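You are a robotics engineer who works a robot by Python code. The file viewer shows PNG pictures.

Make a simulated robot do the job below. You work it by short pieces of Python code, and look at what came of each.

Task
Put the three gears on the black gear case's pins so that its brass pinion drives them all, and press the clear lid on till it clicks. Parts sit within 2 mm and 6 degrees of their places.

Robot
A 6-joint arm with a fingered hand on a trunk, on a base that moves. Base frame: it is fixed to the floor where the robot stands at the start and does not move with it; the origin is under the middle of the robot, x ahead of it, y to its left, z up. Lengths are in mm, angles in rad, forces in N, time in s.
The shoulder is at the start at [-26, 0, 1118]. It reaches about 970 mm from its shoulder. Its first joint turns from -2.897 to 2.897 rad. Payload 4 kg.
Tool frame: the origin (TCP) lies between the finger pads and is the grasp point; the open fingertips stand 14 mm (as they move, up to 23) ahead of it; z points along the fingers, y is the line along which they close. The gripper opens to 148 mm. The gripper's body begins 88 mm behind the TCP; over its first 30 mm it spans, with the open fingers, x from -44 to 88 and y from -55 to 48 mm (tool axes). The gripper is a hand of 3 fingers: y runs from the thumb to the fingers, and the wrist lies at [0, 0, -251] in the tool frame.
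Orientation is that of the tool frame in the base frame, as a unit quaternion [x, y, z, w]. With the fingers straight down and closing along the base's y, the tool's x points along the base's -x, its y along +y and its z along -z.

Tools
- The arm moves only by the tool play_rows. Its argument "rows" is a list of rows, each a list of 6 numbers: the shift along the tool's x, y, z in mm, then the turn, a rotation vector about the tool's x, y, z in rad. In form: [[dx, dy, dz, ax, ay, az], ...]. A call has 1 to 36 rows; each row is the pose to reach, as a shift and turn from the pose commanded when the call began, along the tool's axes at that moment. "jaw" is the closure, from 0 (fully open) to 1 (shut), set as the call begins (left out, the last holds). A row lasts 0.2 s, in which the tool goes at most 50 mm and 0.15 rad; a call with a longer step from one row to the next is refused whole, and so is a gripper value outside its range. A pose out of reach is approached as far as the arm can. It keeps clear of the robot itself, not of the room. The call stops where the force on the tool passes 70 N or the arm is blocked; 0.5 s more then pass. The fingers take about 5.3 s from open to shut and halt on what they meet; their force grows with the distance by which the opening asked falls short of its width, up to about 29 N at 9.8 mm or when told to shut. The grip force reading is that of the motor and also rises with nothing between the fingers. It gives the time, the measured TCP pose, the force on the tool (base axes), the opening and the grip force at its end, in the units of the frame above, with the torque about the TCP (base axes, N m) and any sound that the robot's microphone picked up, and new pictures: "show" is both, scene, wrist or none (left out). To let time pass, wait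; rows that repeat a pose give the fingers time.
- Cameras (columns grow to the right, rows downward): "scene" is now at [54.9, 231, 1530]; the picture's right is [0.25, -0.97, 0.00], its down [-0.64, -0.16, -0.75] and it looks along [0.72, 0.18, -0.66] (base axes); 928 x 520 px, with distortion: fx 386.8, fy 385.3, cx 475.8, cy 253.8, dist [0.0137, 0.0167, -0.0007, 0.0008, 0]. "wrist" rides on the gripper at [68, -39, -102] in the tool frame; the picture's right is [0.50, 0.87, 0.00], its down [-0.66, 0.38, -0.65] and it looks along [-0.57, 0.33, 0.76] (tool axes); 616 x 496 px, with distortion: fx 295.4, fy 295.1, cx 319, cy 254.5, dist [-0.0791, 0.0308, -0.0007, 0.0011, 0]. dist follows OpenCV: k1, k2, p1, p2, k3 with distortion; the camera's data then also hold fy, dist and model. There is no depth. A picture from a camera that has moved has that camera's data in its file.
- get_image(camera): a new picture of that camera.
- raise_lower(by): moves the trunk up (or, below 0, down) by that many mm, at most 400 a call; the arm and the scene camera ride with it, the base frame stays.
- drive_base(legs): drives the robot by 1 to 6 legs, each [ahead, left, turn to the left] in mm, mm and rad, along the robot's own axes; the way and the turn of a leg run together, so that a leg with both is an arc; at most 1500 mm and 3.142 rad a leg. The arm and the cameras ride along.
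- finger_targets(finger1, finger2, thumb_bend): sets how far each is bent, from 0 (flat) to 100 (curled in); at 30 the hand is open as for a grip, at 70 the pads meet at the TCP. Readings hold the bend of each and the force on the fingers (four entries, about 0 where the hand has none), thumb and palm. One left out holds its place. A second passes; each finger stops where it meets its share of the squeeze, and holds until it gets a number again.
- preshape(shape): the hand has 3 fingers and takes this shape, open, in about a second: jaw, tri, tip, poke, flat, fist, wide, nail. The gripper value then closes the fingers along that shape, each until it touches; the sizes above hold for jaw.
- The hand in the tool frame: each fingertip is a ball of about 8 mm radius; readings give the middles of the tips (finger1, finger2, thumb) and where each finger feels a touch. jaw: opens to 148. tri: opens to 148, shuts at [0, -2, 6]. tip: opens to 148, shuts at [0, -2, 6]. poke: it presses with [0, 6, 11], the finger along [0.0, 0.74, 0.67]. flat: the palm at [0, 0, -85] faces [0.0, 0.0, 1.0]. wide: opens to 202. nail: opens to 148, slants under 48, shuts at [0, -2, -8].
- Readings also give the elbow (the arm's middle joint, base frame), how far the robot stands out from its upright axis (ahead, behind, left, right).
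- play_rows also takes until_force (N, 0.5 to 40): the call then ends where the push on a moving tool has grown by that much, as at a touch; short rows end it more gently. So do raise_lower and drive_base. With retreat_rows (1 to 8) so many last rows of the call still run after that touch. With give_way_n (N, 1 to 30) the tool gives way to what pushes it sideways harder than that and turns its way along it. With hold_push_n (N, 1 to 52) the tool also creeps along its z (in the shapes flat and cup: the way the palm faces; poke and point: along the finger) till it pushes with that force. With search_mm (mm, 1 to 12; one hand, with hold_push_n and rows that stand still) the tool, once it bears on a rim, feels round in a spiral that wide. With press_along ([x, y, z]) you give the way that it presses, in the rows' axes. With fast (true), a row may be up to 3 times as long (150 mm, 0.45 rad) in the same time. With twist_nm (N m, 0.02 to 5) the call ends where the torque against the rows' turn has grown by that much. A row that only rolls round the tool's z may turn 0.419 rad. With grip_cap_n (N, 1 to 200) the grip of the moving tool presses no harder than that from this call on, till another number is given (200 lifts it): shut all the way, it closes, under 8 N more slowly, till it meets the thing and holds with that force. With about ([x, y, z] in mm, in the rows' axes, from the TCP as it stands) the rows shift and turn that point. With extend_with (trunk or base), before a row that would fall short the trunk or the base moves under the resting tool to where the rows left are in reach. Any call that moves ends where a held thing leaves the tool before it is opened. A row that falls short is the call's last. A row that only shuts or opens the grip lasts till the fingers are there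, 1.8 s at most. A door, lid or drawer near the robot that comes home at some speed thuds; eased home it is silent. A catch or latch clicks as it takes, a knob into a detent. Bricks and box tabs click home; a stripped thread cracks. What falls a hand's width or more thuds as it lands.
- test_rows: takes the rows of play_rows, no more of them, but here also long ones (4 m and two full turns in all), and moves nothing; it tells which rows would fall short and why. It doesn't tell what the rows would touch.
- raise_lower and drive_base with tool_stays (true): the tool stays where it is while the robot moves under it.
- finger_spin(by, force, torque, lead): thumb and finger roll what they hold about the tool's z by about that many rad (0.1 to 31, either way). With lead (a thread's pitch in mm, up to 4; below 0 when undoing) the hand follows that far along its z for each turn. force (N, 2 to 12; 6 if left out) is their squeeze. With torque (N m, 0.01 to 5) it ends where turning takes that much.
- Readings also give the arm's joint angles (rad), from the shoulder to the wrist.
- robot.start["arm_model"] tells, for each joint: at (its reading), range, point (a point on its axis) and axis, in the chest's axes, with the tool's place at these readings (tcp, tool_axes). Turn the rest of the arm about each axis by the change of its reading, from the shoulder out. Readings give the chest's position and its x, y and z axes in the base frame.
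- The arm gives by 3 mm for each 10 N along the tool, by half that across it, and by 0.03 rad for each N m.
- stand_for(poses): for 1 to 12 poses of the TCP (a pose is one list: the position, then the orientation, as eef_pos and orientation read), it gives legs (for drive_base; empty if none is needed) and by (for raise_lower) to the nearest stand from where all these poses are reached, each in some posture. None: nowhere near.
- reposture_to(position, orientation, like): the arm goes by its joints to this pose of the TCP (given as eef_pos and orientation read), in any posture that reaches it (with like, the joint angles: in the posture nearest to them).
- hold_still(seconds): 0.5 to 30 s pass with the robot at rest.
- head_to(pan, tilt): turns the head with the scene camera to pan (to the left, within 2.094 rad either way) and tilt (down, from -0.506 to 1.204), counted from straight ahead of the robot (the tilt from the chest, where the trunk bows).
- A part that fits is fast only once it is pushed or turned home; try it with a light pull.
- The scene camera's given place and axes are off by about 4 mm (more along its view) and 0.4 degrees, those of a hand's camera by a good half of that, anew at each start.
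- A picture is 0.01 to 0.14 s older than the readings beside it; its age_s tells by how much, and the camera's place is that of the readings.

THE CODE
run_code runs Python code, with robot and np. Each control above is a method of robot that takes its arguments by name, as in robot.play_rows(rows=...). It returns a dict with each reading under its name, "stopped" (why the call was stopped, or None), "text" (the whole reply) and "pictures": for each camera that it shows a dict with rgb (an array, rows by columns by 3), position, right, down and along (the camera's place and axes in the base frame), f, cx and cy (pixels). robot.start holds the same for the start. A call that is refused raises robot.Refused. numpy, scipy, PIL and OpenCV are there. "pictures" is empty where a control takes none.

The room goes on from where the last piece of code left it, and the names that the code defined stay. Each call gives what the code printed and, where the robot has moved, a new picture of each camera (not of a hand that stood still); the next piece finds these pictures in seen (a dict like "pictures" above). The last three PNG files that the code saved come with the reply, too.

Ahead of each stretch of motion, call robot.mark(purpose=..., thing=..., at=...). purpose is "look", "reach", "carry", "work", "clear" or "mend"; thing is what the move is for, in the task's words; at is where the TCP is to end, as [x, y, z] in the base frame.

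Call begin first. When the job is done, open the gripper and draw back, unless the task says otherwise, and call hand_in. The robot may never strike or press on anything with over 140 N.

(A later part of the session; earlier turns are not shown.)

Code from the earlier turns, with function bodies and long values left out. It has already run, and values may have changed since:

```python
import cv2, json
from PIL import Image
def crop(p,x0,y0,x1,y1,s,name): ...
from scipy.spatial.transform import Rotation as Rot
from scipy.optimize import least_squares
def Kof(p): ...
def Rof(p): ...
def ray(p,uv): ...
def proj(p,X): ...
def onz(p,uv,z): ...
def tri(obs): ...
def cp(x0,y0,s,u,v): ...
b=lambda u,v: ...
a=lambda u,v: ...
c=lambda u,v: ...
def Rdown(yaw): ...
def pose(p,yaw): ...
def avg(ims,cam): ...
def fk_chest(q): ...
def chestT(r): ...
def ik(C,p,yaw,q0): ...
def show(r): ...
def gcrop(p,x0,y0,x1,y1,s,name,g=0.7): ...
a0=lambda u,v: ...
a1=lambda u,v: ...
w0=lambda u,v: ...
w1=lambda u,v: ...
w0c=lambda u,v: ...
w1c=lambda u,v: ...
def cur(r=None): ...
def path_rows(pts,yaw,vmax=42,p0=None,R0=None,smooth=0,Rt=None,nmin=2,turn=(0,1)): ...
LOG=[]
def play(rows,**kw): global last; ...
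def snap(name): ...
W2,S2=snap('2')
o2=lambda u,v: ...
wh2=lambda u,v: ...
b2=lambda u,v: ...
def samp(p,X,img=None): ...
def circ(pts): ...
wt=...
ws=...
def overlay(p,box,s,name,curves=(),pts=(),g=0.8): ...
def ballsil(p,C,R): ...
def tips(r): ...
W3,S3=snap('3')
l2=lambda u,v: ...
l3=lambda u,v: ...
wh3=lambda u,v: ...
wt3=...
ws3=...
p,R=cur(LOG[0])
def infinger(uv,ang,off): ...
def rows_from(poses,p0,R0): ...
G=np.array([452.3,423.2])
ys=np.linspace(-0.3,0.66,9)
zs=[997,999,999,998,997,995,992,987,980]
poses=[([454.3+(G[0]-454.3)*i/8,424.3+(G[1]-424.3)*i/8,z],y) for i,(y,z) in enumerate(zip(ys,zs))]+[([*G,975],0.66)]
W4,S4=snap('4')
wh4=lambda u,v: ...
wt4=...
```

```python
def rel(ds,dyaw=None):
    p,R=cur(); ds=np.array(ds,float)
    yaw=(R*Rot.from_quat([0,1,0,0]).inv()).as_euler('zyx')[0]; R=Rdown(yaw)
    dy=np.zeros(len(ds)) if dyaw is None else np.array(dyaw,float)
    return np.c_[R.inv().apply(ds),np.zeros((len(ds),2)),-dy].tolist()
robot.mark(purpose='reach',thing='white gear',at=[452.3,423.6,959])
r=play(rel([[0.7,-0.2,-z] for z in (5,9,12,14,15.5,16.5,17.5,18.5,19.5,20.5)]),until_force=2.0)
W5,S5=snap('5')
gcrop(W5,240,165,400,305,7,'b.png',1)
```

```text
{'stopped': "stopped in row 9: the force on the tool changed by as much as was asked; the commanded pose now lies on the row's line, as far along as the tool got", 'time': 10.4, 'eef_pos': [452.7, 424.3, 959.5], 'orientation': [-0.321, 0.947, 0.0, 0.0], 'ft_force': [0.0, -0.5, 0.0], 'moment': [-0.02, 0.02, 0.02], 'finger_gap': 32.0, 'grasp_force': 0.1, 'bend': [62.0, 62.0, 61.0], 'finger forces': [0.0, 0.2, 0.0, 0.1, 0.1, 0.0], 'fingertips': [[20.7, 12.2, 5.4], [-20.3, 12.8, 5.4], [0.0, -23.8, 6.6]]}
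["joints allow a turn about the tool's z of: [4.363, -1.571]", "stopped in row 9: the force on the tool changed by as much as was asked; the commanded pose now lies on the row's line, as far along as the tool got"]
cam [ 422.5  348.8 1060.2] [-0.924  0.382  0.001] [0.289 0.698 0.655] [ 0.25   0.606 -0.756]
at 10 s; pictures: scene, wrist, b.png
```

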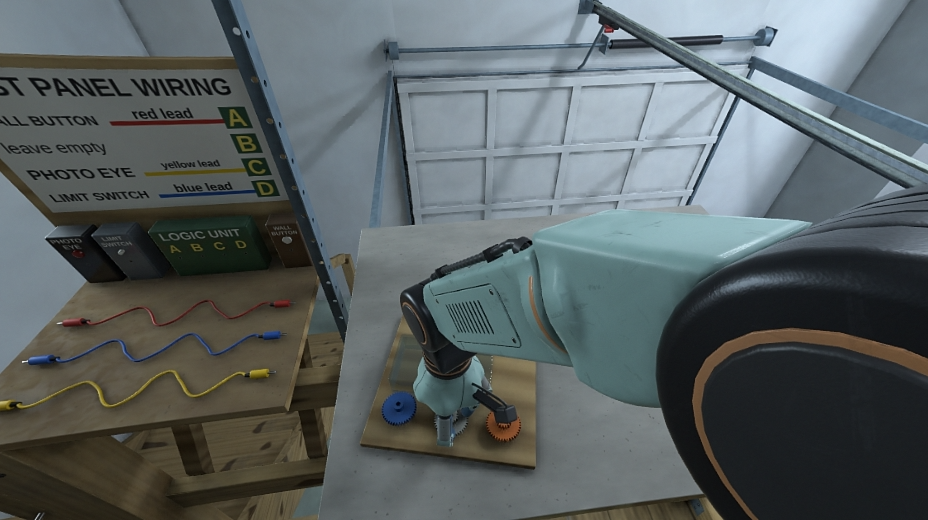

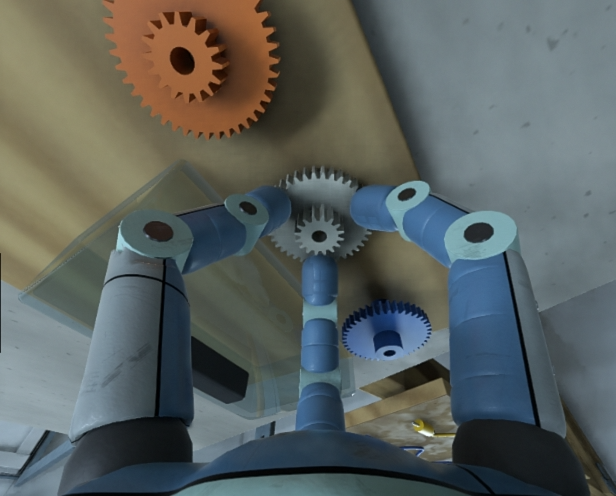

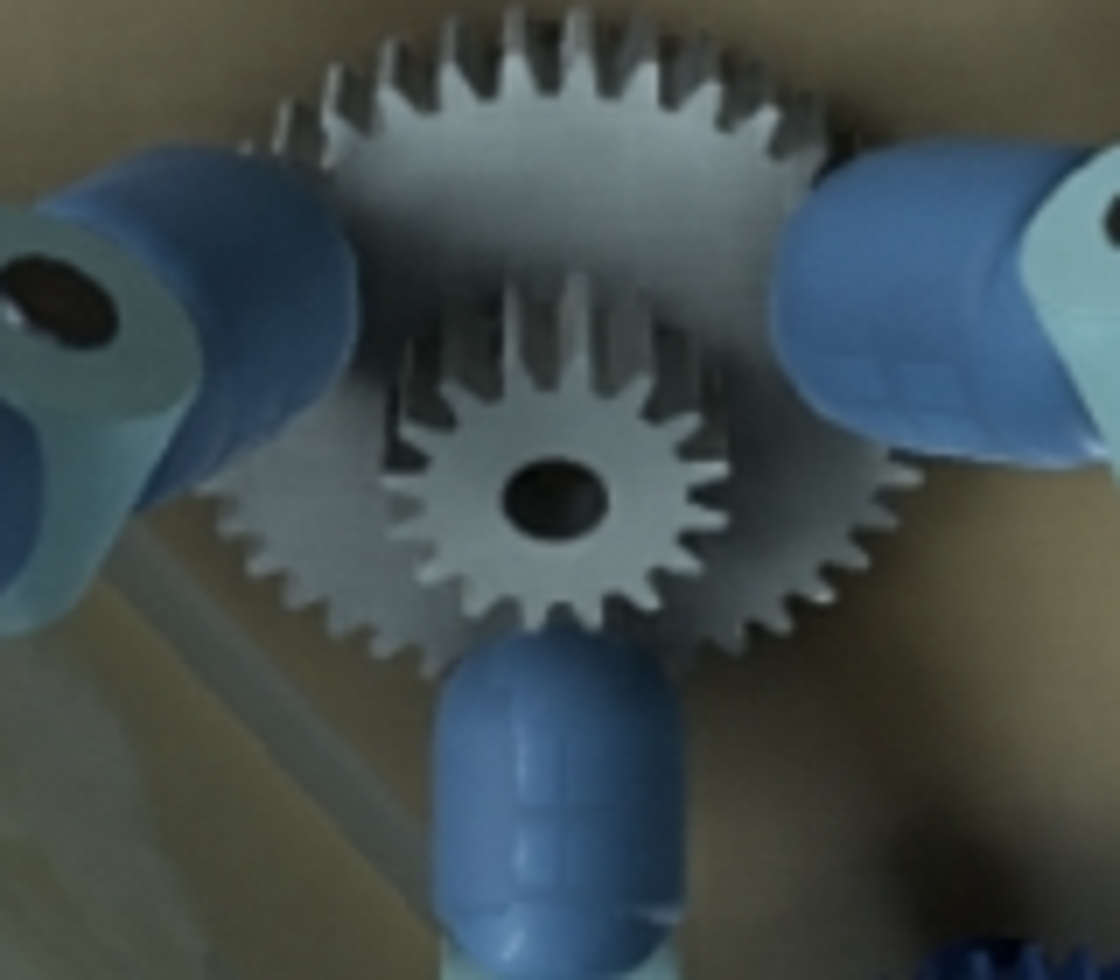

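```python
robot.mark(purpose='reach',thing='white gear',at=[452.7,424.3,959.5])
r=play([[0]*6],jaw=1.0,grip_cap_n=12)
W6,S6=snap('6')
gcrop(W6,240,165,400,305,7,'b.png',0.8)
```

```text
{'stopped': None, 'time': 12.0, 'eef_pos': [453.0, 424.7, 959.0], 'orientation': [-0.321, 0.947, 0.0, 0.0], 'ft_force': [-1.6, 2.8, -0.1], 'moment': [0.04, 0.02, -0.01], 'finger_gap': 20.0, 'grasp_force': 12.1, 'bend': [68.0, 67.0, 64.0], 'finger forces': [8.9, 11.0, 0.1, 0.0, 7.1, 0.0], 'fingertips': [[11.2, 6.2, 4.1], [-13.2, 7.8, 4.8], [-0.3, -16.3, 4.0]]}
['mean force: [-0.67, 1.08, 0.36]', 'touch: [[6.8, 3.2, 5.2], [-9.2, 4.3, 5.8], [-1.6, -10.3, 4.3]]', "joints allow a turn about the tool's z of: [4.363, -1.571]"]
cam [ 421.8  349.6 1060.7] [-0.924  0.382  0.001] [0.289 0.698 0.655] [ 0.25   0.606 -0.755]
at 12 s; pictures: scene, wrist, b.png
```

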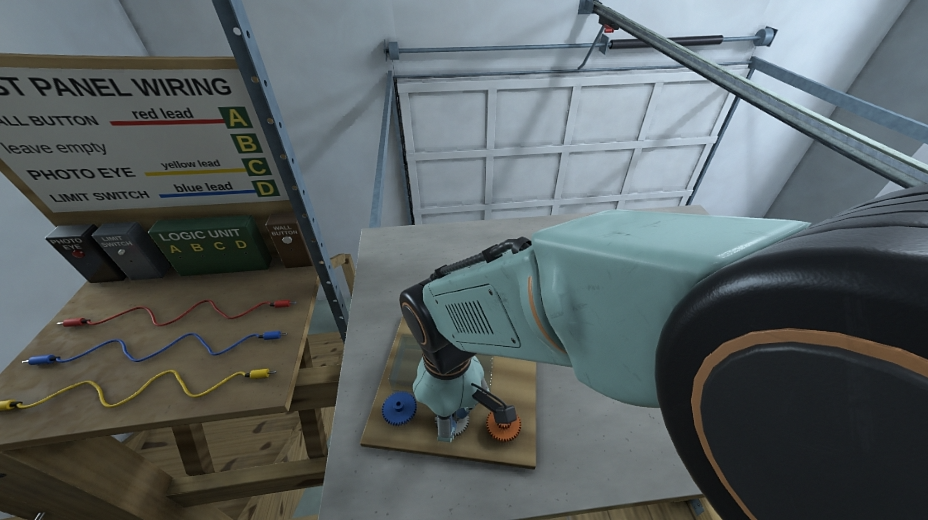

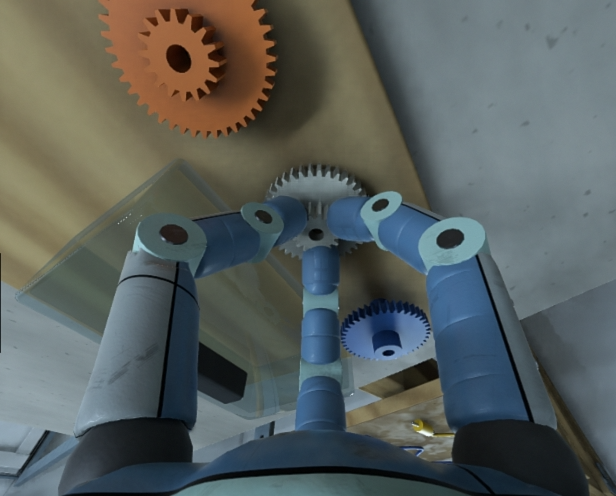

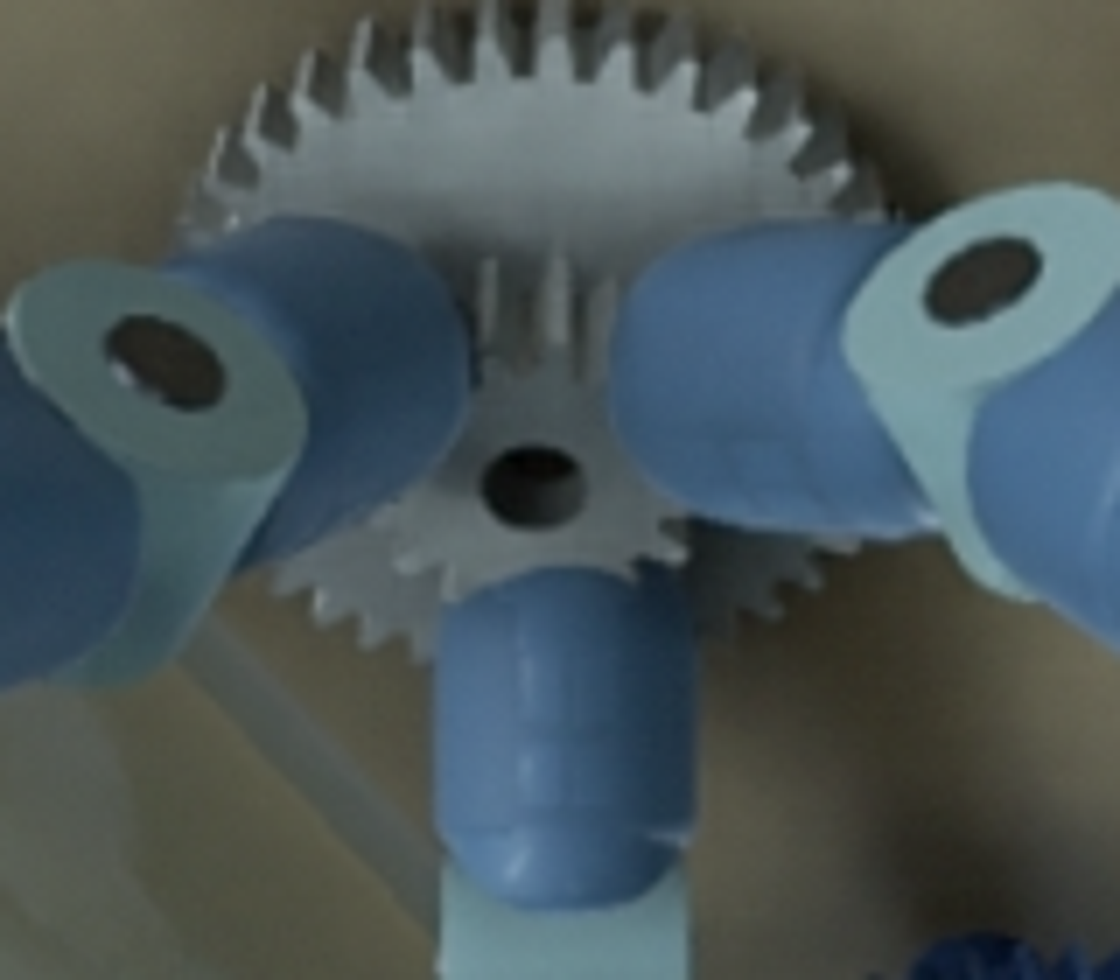

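```python
robot.mark(purpose='carry',thing='white gear',at=[452.5,425,1010])
r=play(rel([[-0.2,0.4,z] for z in (3,8,15,25,38,50)]))
W7,S7=snap('7')
gcrop(W7,240,150,400,290,7,'b.png',0.8)
```

```text
{'stopped': None, 'time': 13.6, 'eef_pos': [452.6, 421.9, 1011.0], 'orientation': [-0.322, 0.947, 0.0, 0.0], 'ft_force': [-0.2, 0.2, 0.0], 'moment': [-0.01, 0.01, -0.01], 'finger_gap': 17.6, 'grasp_force': 12.1, 'bend': [71.0, 70.0, 65.0], 'finger forces': [6.9, 8.3, 0.1, 0.0, 6.7, 0.1], 'fingertips': [[7.7, 2.3, 3.5], [-9.2, 5.4, 3.5], [-0.3, -13.2, 4.0]]}
['touch: [[4.3, -0.8, 5.0], [-5.8, 2.0, 5.8], [-1.7, -13.8, 11.8]]', "joints allow a turn about the tool's z of: [4.363, -1.571]"]
cam [ 422.2  348.8 1112.2] [-0.924  0.381  0.001] [0.289 0.699 0.654] [ 0.249  0.605 -0.757]
at 14 s; pictures: scene, wrist, b.png
```

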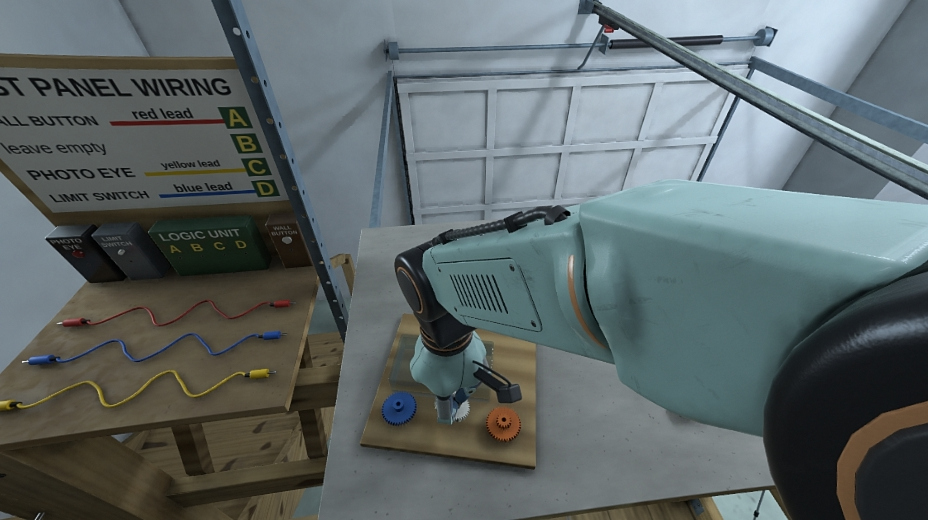

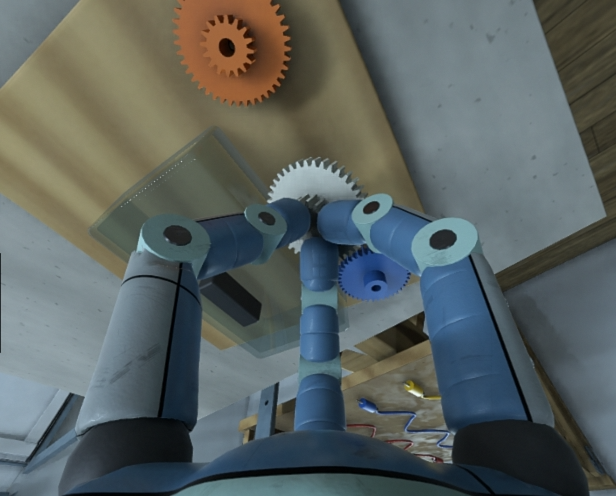

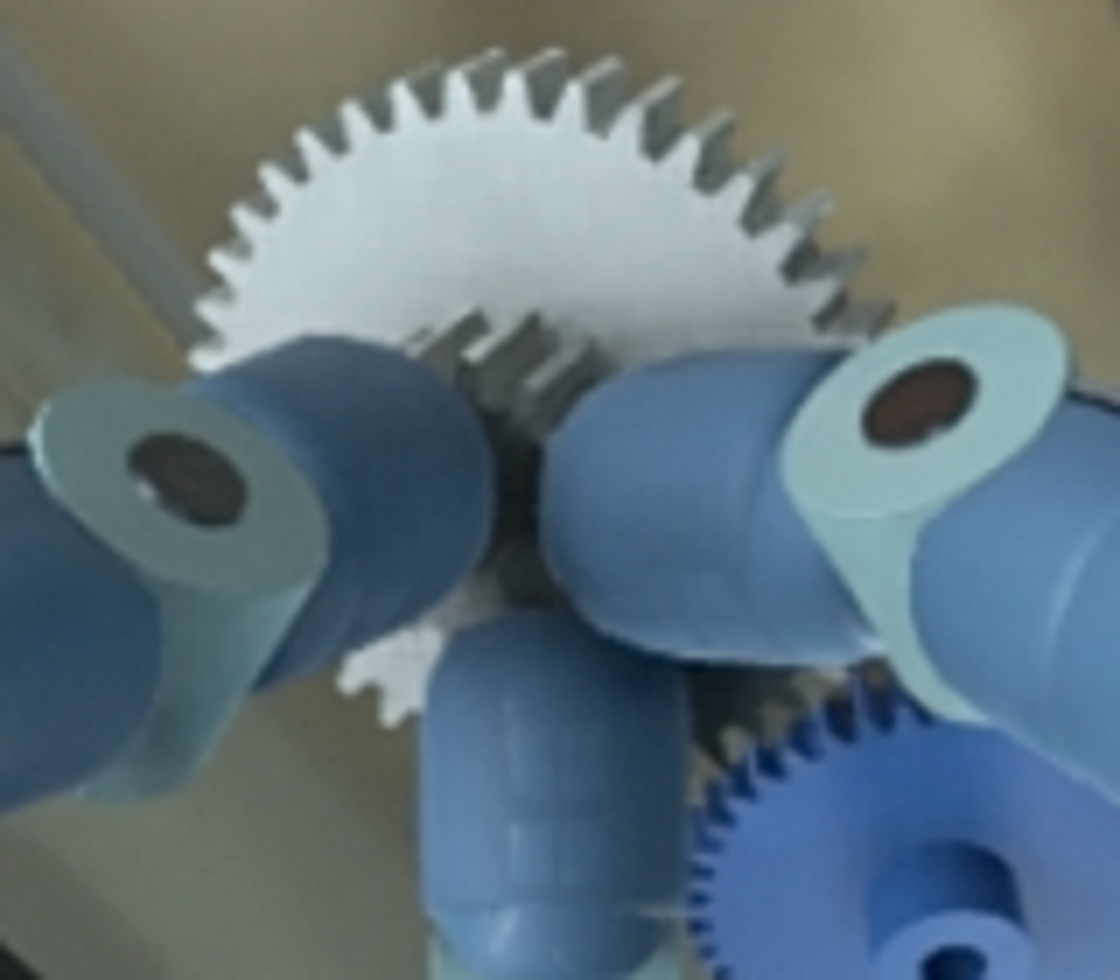

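```python
def toothfit(p,uvs,ks,N,Rr,c0,tilt0=(0,0),free_tilt=True,extra=None):
    uvs=np.array(uvs);ks=np.array(ks);best=None
    for sg in (1,-1):
        X0=onz(p,uvs[0],c0[2]); a0_=np.arctan2(X0[1]-c0[1],X0[0]-c0[0])-sg*ks[0]*2*np.pi/N
        def f(x):
            Rm=Rot.from_rotvec([x[4],x[5],0]) if free_tilt else Rot.identity()
            an=x[3]+sg*ks*2*np.pi/N; X=x[:3]+Rm.apply(np.c_[Rr*np.cos(an),Rr*np.sin(an),0*an])
            e=(proj(p,X)-uvs).ravel()
            if extra:
                for uv,h,w in extra: e=np.r_[e,w*(proj(p,x[:3]+Rm.apply([0,0,h]))[0]-uv)]
            return np.r_[e,1e-3*x[4:]]
        s=least_squares(f,np.r_[c0,a0_,tilt0])
        if np.hypot(*s.x[4:])<1.3 and (best is None or s.cost<best.cost): best=s
    x=best.x; print('centre',x[:3],'phase deg',round(np.degrees(x[3])%(360/N),2),'tilt deg',np.degrees(x[4:]),'rms px',round(np.sqrt(np.mean(best.fun**2)),3)); return x
f7=lambda u,v:cp(240,150,7,u,v)
t7=[(189,356),(194,305),(208,255),(232,208),(262,168),(299,132),(345,103),(396,84),(454,74),(514,74),(576,85),(637,108),(697,141),(751,182),(799,231),(843,288)]
x7=toothfit(W7,[f7(*q) for q in t7],range(len(t7)),40,26.25,[452,422,994],(0.1,0.4))
f5=lambda u,v:cp(240,165,7,u,v)
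t5=[(326,112),(381,85),(446,65),(514,54),(582,54),(651,64),(716,84),(773,109),(824,146)]
x5=toothfit(W5,[f5(*q) for q in t5],range(len(t5)),40,26.25,[452,423,945],free_tilt=False)
for z in (952,953,954,955,956): print(onz(W5,f5(555,499),z))
for z in (937,938,939,940): print(np.linalg.norm(onz(W5,f5(578,8),z)[:2]-x5[:2]))
gcrop(S7,410,380,490,450,12,'a.png')
```

```text
centre [453.576 419.437 995.048] phase deg 7.23 tilt deg [15.851 18.911] rms px 0.103
centre [453.595 423.396 944.438] phase deg 0.32 tilt deg [0. 0.] rms px 0.128
[453.97  425.002 952.   ]
[453.679 424.298 953.   ]
[453.389 423.594 954.   ]
[453.098 422.889 955.   ]
[452.807 422.185 956.   ]
25.82536883137651
26.270431628189797
26.715558759779515
27.160747063071536
at 14 s; pictures: a.png
```

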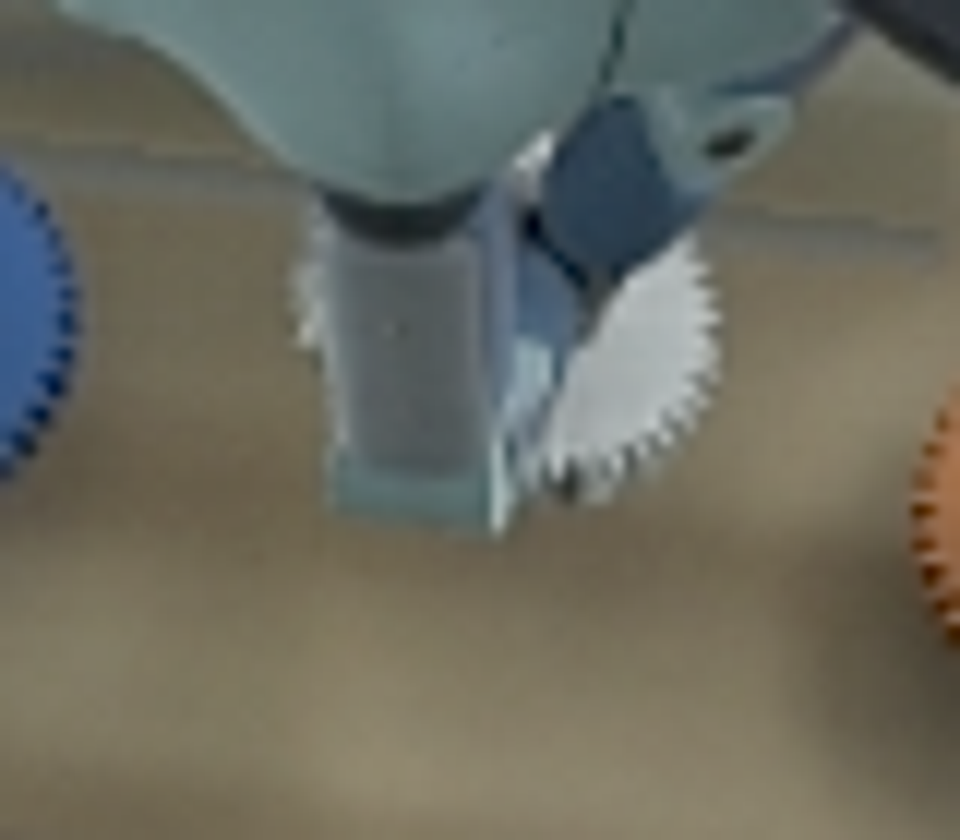

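```python
Wn=robot.get_image(camera='wrist')['pictures']['wrist']
A=np.concatenate([W7['rgb'][150:260,260:370],Wn['rgb'][150:260,260:370]],1)
Image.fromarray(A).resize((220*6,110*6),Image.BICUBIC).save('a.png')
g=lambda p:p['rgb'][152:200,270:360].astype(np.float32).mean(2)
print(cv2.phaseCorrelate(g(W7),g(Wn)),cv2.phaseCorrelate(g(W7),g(seen['wrist'])))
print('table edge',onz(W7,(533,0),928),onz(W7,(605,217),928)); print('board edge',onz(W7,(340,0),935),onz(W7,(428,218),935))
```

```text
((0.039523833906031314, 0.004628330989067564), 0.9943247441892271) ((0.0007634151771327424, -0.0050487459867589735), 0.9984165088997947)
table edge [324.556 384.569 928.   ] [263.219 545.304 928.   ]
board edge [411.764 349.202 935.   ] [394.318 488.232 935.   ]
at 14 s; pictures: a.png
```

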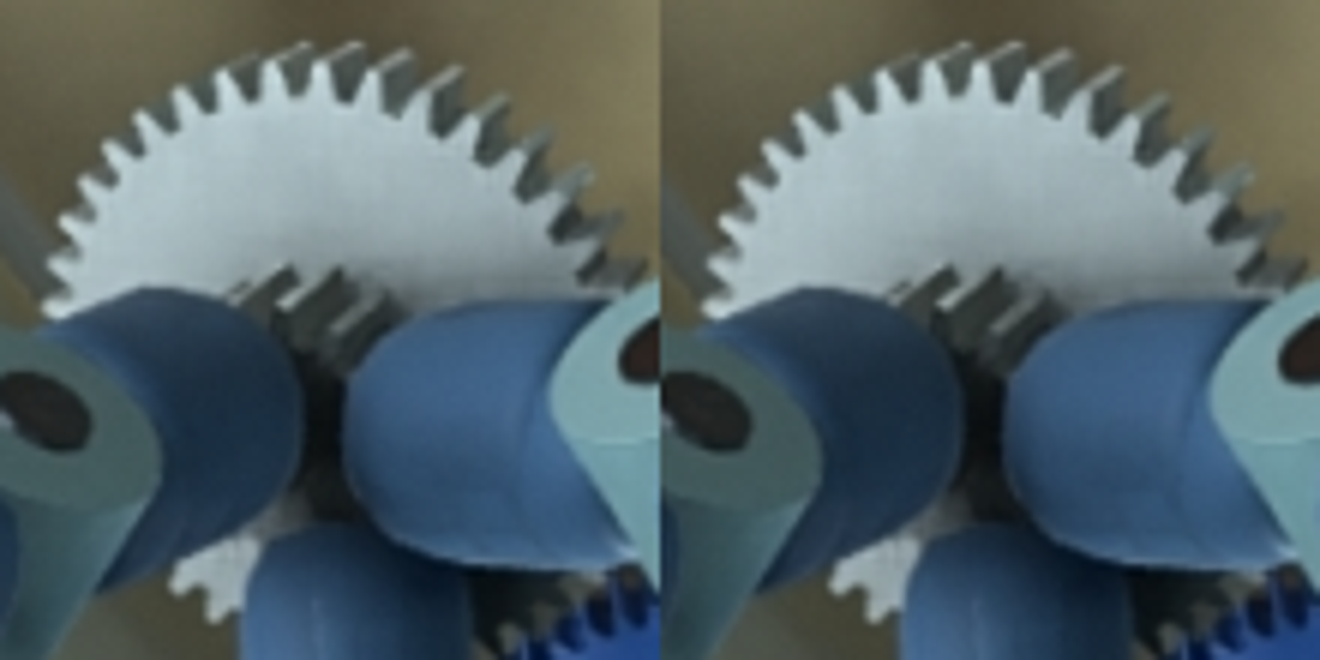

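```python
robot.mark(purpose='mend',thing='white gear',at=[530,205,958])
r=play(path_rows([[458,315,1010],[530,205,972]],-0.3,vmax=28,smooth=50,p0=[452.8,424,1010],R0=Rdown(0.655)))
W8,S8=snap('8')
gcrop(W8,240,150,400,290,7,'b.png',0.8); gcrop(S8,370,380,530,450,7,'a.png')
```

```text
{'stopped': None, 'time': 16.5, 'eef_pos': [529.8, 205.1, 971.5], 'orientation': [0.148, 0.989, 0.002, 0.0], 'ft_force': [-0.3, 0.1, -0.6], 'moment': [-0.03, 0.01, 0.02], 'finger_gap': 17.6, 'grasp_force': 12.2, 'bend': [71.0, 70.0, 65.0], 'finger forces': [6.5, 8.3, 0.0, 0.0, 7.7, 0.1], 'fingertips': [[9.4, 4.0, 2.5], [-9.2, 5.4, 3.5], [-0.3, -13.2, 4.0]]}
['touch: [[3.9, 0.4, 4.4], [-6.7, 0.6, 6.3], [-2.9, -13.4, 12.1]]', "joints allow a turn about the tool's z of: [4.014, -1.92]"]
cam [ 450.8  185.9 1074.6] [-0.223  0.975  0.001] [0.737 0.168 0.655] [ 0.638  0.147 -0.755]
at 16 s; pictures: scene, wrist, b.png, a.png
```

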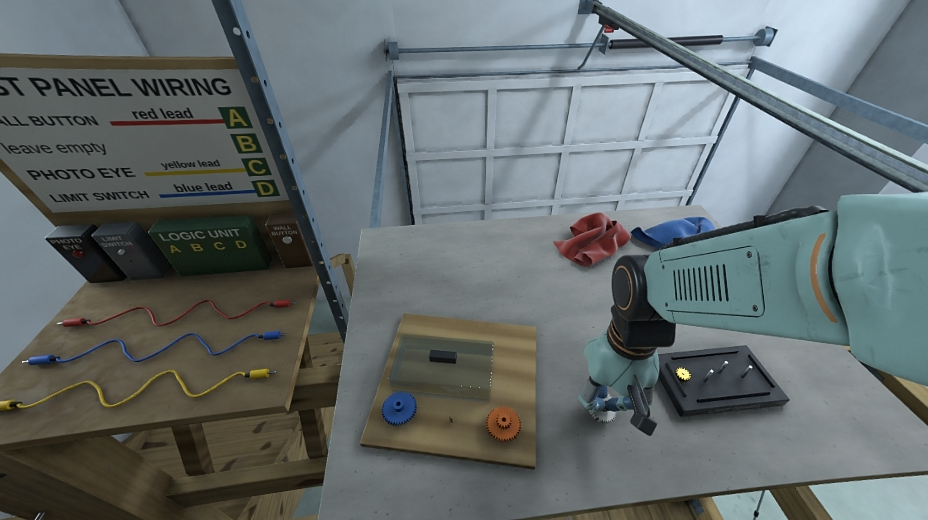

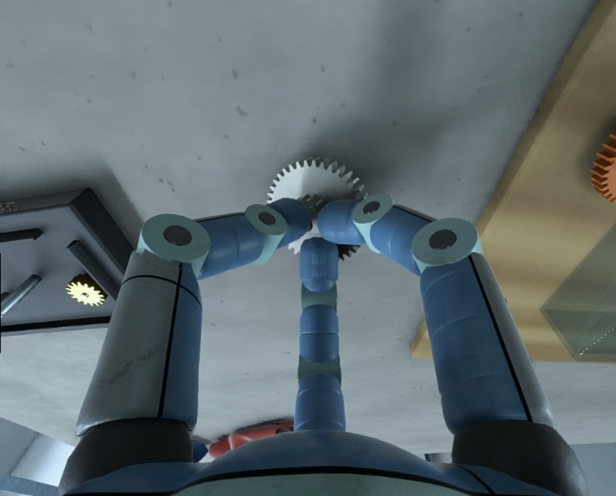

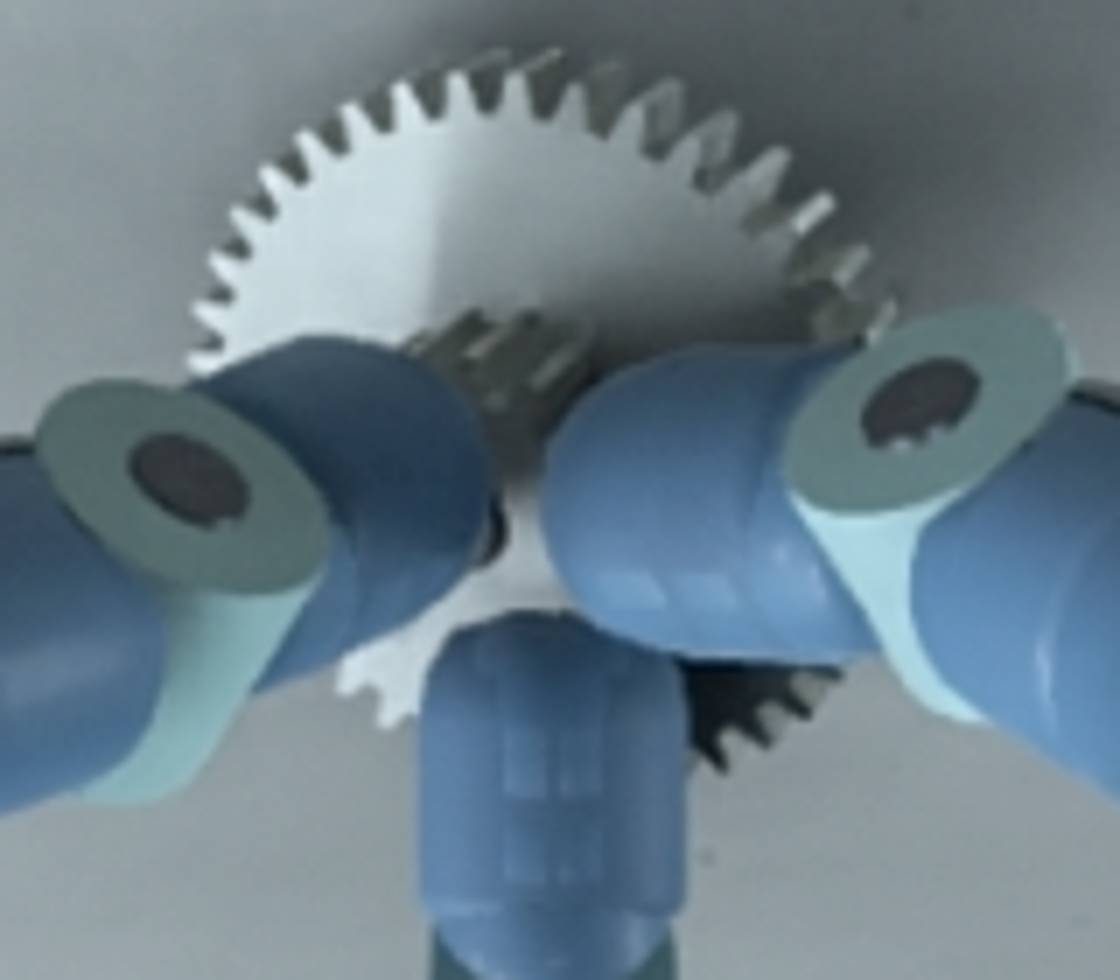

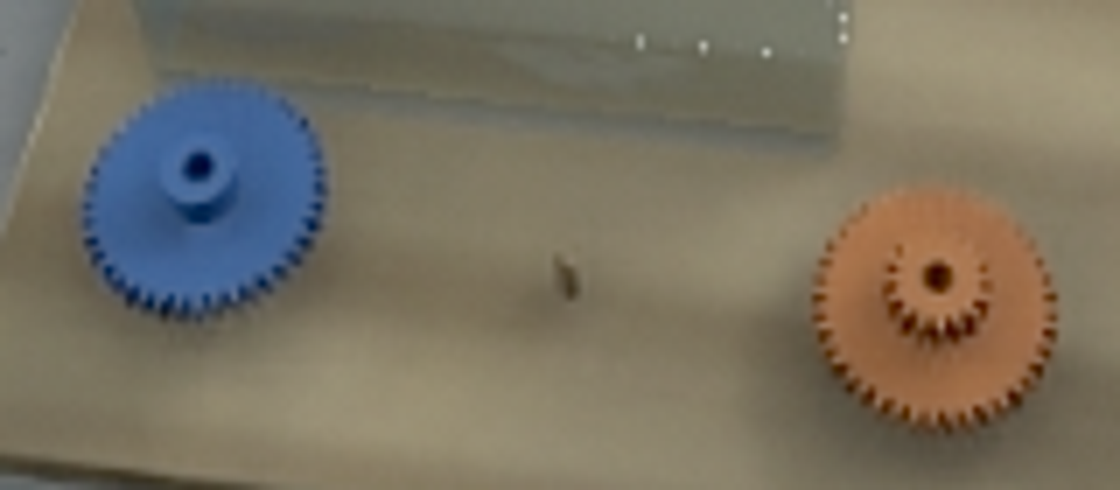

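```python
robot.mark(purpose='mend',thing='white gear',at=[530,205,957])
r=play(rel([[0,0,-z] for z in (4,7,9,11,13,15,17,19,21)]),until_force=2.0)
W9,S9=snap('9'); gcrop(W9,240,150,400,290,7,'a.png',0.8)
r=play([[0]*6],jaw=0.76)
W10,S10=snap('10'); gcrop(W10,240,150,400,290,7,'b.png',0.8)
```

```text
{'stopped': "stopped in row 7: the force on the tool changed by as much as was asked; the commanded pose now lies on the row's line, as far along as the tool got", 'time': 18.3, 'eef_pos': [530.6, 205.1, 957.7], 'orientation': [0.148, 0.989, 0.001, 0.0], 'ft_force': [-0.3, 0.4, -0.4], 'moment': [-0.02, 0.03, 0.02], 'finger_gap': 16.4, 'grasp_force': 12.0, 'bend': [70.0, 69.0, 65.0], 'finger forces': [5.7, 8.2, 0.0, 0.1, 8.7, 0.0], 'fingertips': [[9.6, 4.4, 4.1], [-9.2, 5.4, 3.5], [-0.3, -13.2, 4.0]]}
['touch: [[4.1, 0.8, 6.1], [-6.4, 1.2, 5.9], [-2.3, -13.6, 12.0]]', "joints allow a turn about the tool's z of: [4.014, -1.92]", "stopped in row 7: the force on the tool changed by as much as was asked; the commanded pose now lies on the row's line, as far along as the tool got"]
cam [ 452.1  185.  1059.8] [-0.226  0.974  0.002] [0.737 0.17  0.654] [ 0.637  0.149 -0.757]
{'stopped': None, 'time': 19.4, 'eef_pos': [530.6, 205.1, 957.8], 'orientation': [0.148, 0.989, 0.001, 0.0], 'ft_force': [-0.4, 0.6, -0.2], 'moment': [-0.03, 0.0, -0.02], 'finger_gap': 34.8, 'grasp_force': 0.1, 'bend': [61.0, 61.0, 60.0], 'finger forces': [0.0, 0.0, 0.1, 0.1, 0.0, 0.0], 'fingertips': [[21.4, 12.0, 5.8], [-21.9, 12.6, 6.0], [0.2, -24.3, 5.9]]}
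['mean force: [0.05, -0.04, -0.08]', "joints allow a turn about the tool's z of: [4.014, -1.92]"]
cam [ 452.1  184.9 1060. ] [-0.226  0.974  0.002] [0.737 0.169 0.654] [ 0.637  0.149 -0.756]
at 19 s; pictures: scene, wrist, a.png, b.png
```

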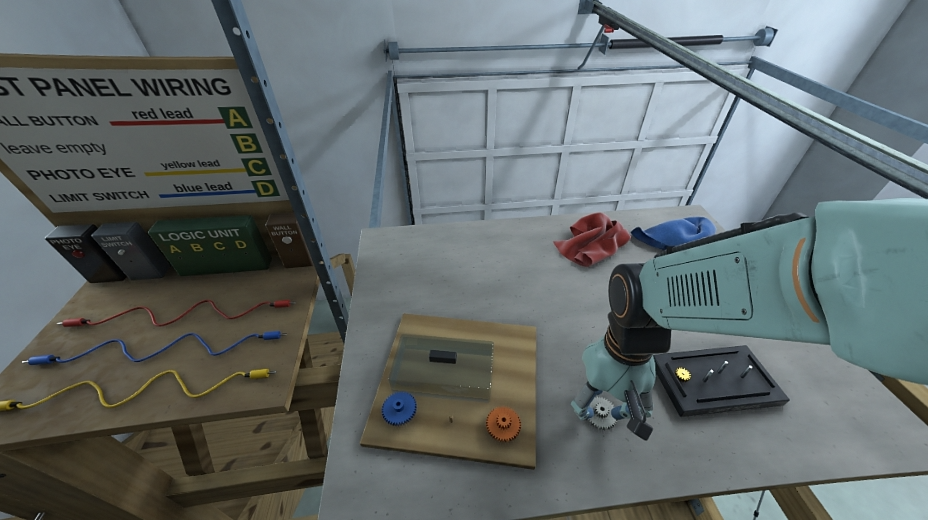

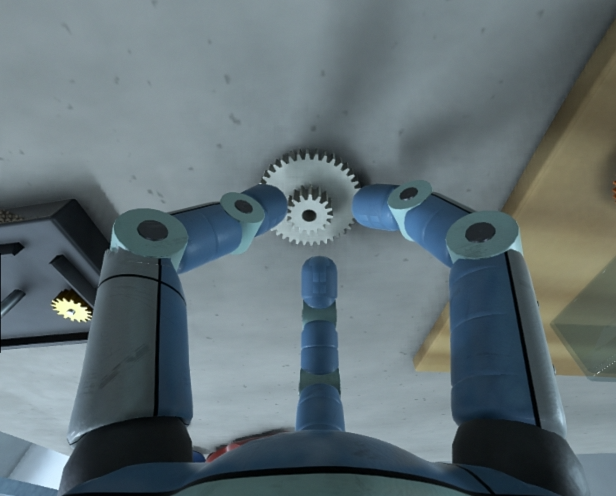

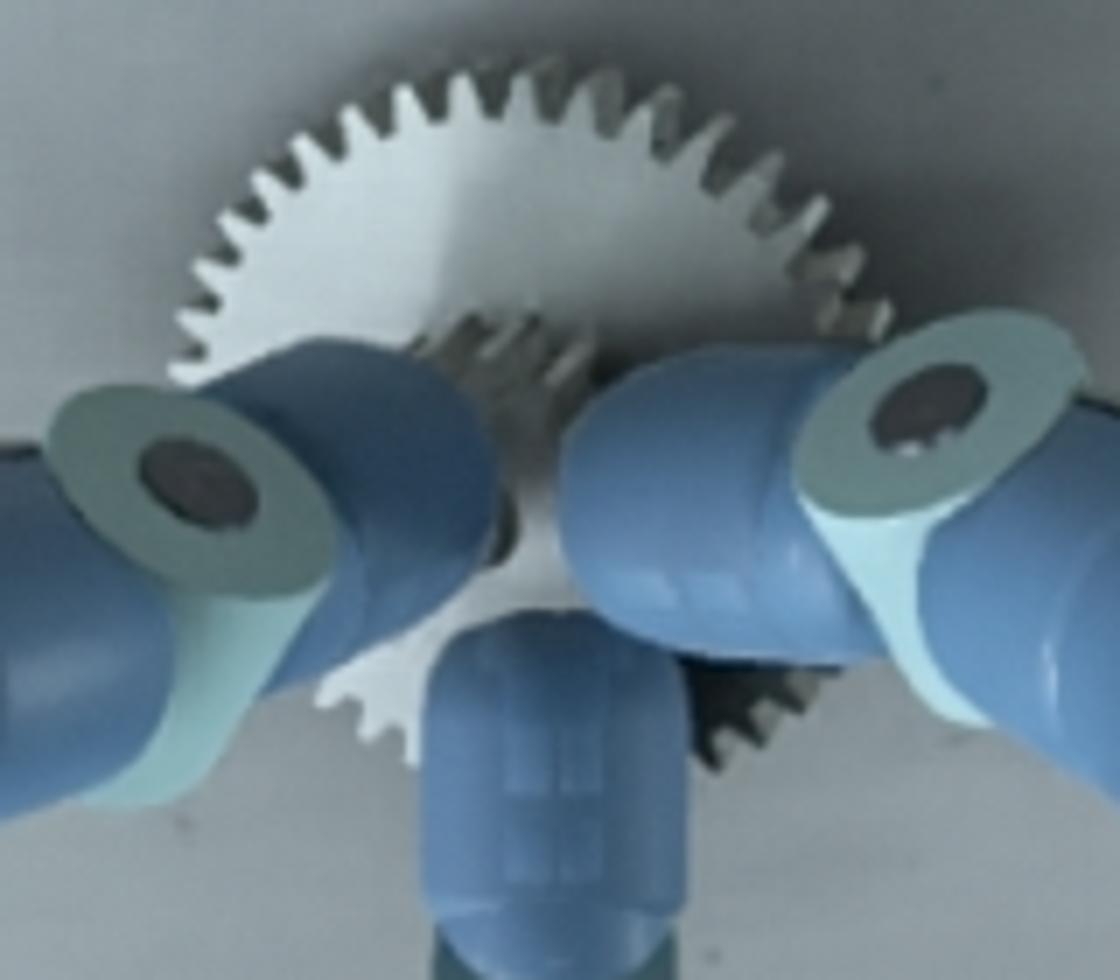

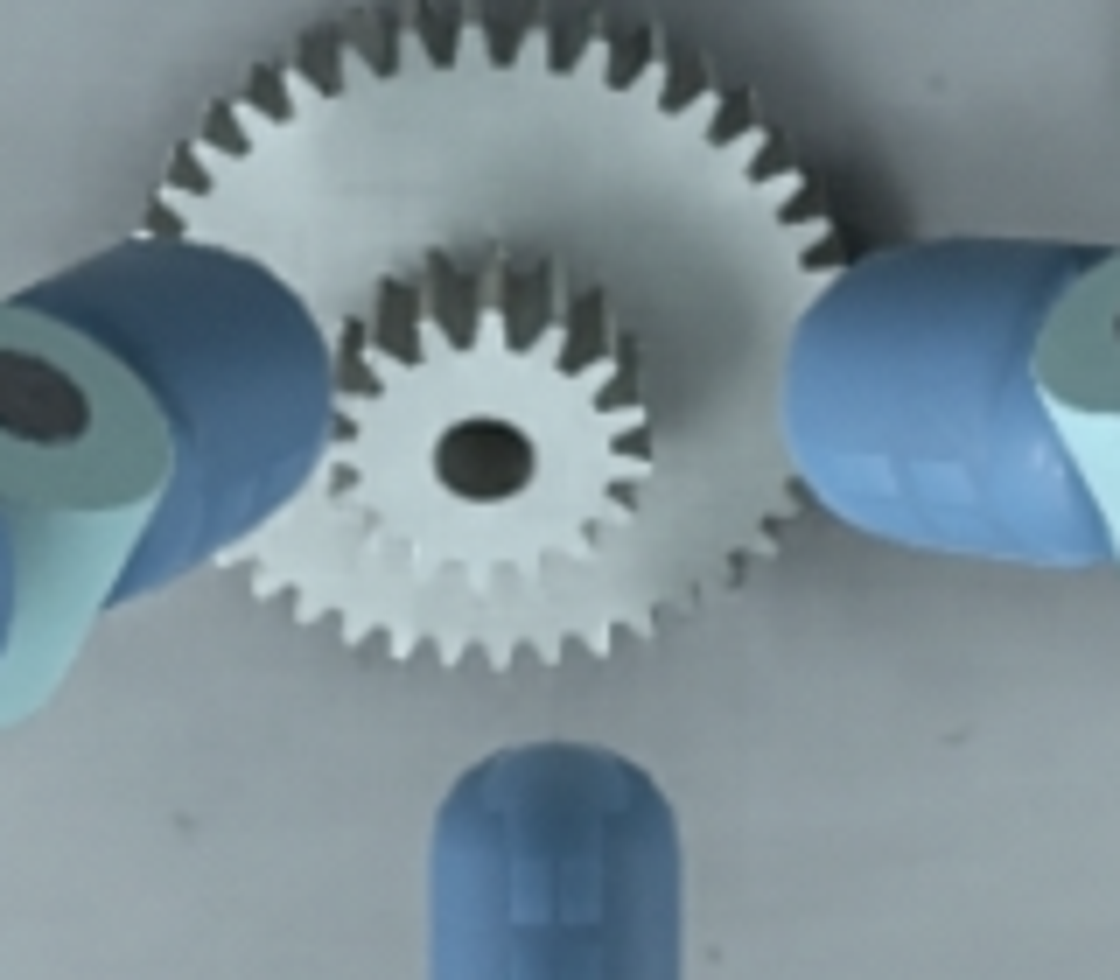

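```python
t10=[(160,188),(195,145),(237,105),(288,71),(345,46),(408,29),(472,22),(537,26),(600,39),(661,62),(715,93),(762,131),(801,175),(830,220)]
t10b=[(776,553),(738,588),(695,613),(650,637),(602,656),(552,665),(501,670),(450,667),(398,659),(348,645),(301,623),(256,596),(218,564)]
x10=toothfit(W10,[f7(*q) for q in t10],range(len(t10)),40,26.25,[530,203,933])
for k0 in (20,21,22): x10b=toothfit(W10,[f7(*q) for q in t10+t10b],list(range(len(t10)))+list(range(k0,k0+len(t10b))),40,26.25,[530,203,933])
for z in (940,941,942,943): print(onz(W10,f7(484,459),z))
gcrop(S10,640,335,800,425,7,'a.png'); gcrop(W8,0,175,150,345,6,'b.png',0.6); gcrop(W10,0,185,150,355,6,'c.png',0.6)
```

```text
centre [527.837 197.843 932.891] phase deg 5.29 tilt deg [-0.185  0.468] rms px 0.084
centre [527.978 197.777 932.855] phase deg 5.04 tilt deg [-0.472 -0.239] rms px 0.133
centre [527.645 199.394 932.846] phase deg 0.2 tilt deg [-0.197 -0.061] rms px 1.454
centre [527.081 200.964 933.287] phase deg 4.37 tilt deg [0.129 0.341] rms px 2.931
[529.793 198.049 940.   ]
[529.146 197.94  941.   ]
[528.499 197.83  942.   ]
[527.851 197.72  943.   ]
at 19 s; pictures: a.png, b.png, c.png
```

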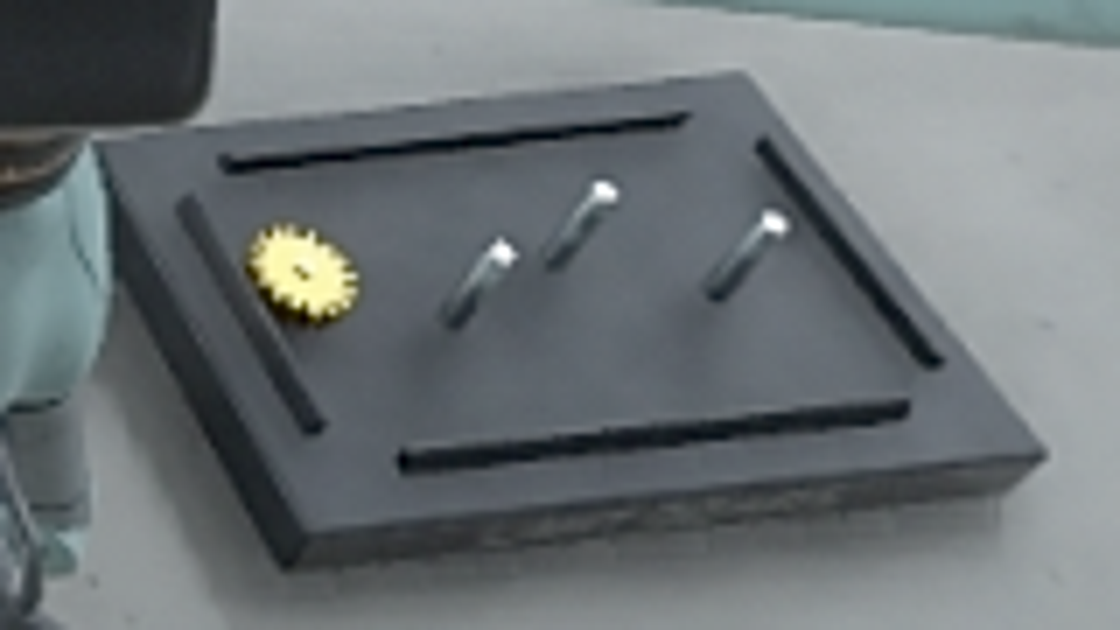

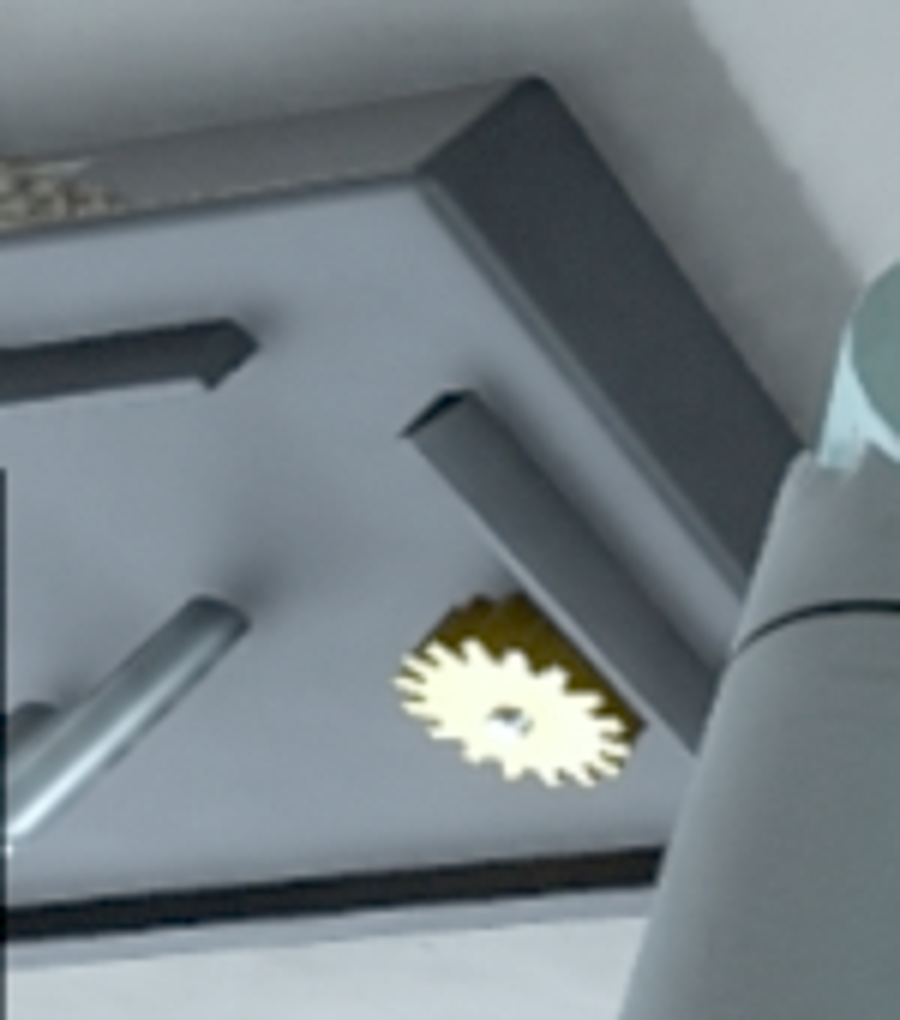

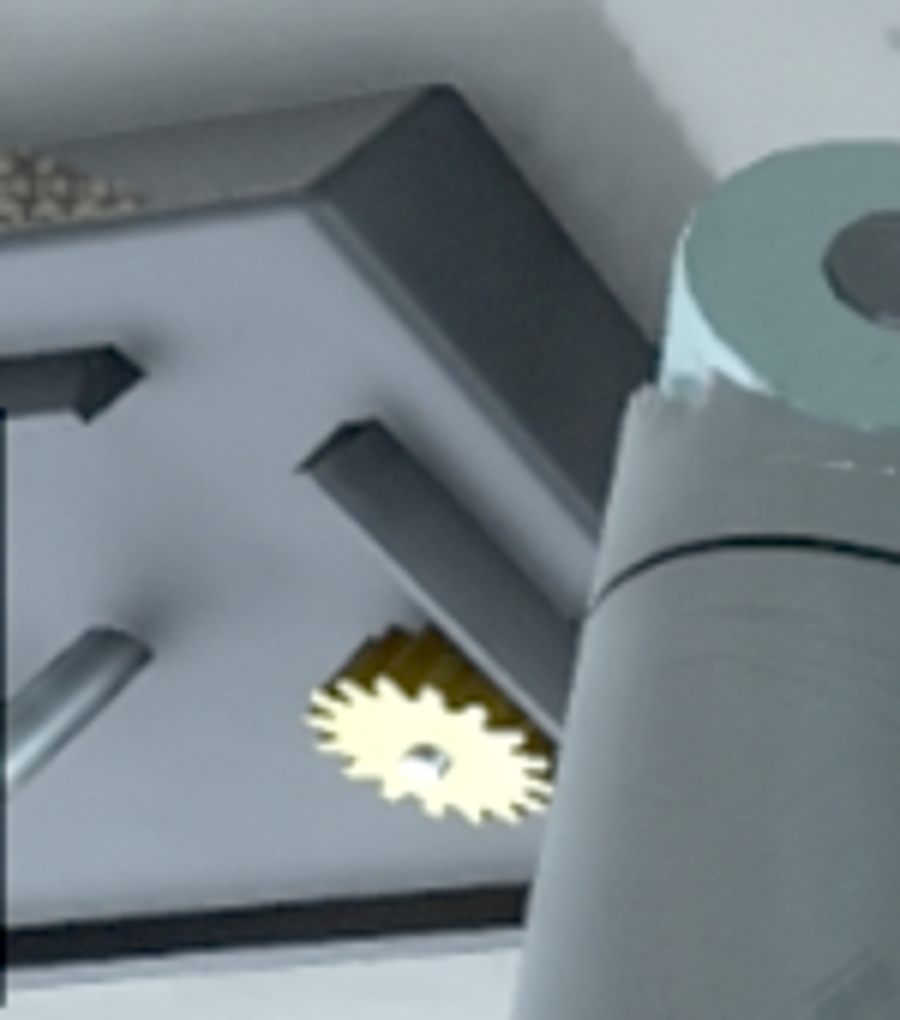

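```python
robot.mark(purpose='mend',thing='white gear',at=[528,197.8,946])
r=play(rel([[-1.5,-4.5,-1],[-2.6,-7.3,-3.5],[-2.6,-7.3,-7],[-2.6,-7.3,-9]]),jaw=0.8)
r=play([[0]*6]*5,hold_push_n=5)
W11,S11=snap('11'); gcrop(W11,240,160,400,300,7,'a.png',0.8)
```

```text
{'stopped': None, 'time': 20.7, 'eef_pos': [526.3, 197.6, 948.9], 'orientation': [0.148, 0.989, 0.001, 0.0], 'ft_force': [0.4, -0.2, 0.6], 'moment': [0.0, -0.05, 0.0], 'finger_gap': 30.7, 'grasp_force': 0.1, 'bend': [62.0, 63.0, 62.0], 'finger forces': [0.0, 0.0, 0.1, 0.0, 0.0, 0.0], 'fingertips': [[19.4, 11.1, 6.1], [-19.4, 11.4, 5.0], [-0.1, -23.1, 6.0]]}
["joints allow a turn about the tool's z of: [4.014, -1.92]"]
{'stopped': None, 'time': 21.8, 'eef_pos': [527.8, 198.4, 946.8], 'orientation': [0.148, 0.989, 0.002, 0.002], 'ft_force': [0.9, -0.2, 3.5], 'moment': [0.02, -0.05, -0.01], 'finger_gap': 29.6, 'grasp_force': 0.1, 'bend': [62.0, 62.0, 62.0], 'finger forces': [1.0, 2.6, 0.1, 0.0, 0.1, 0.0], 'fingertips': [[19.4, 11.1, 6.1], [-19.5, 11.0, 6.8], [-0.1, -23.1, 6.0]]}
['mean force: [0.22, -0.06, 2.47]', 'touch: [[18.6, 9.5, 14.7], [-19.2, 9.6, 14.5], -]', "joints allow a turn about the tool's z of: [4.014, -1.92]"]
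cam [ 449.5  178.8 1048. ] [-0.224  0.975  0.002] [0.734 0.168 0.658] [ 0.641  0.148 -0.753]
at 22 s; pictures: scene, wrist, a.png
```

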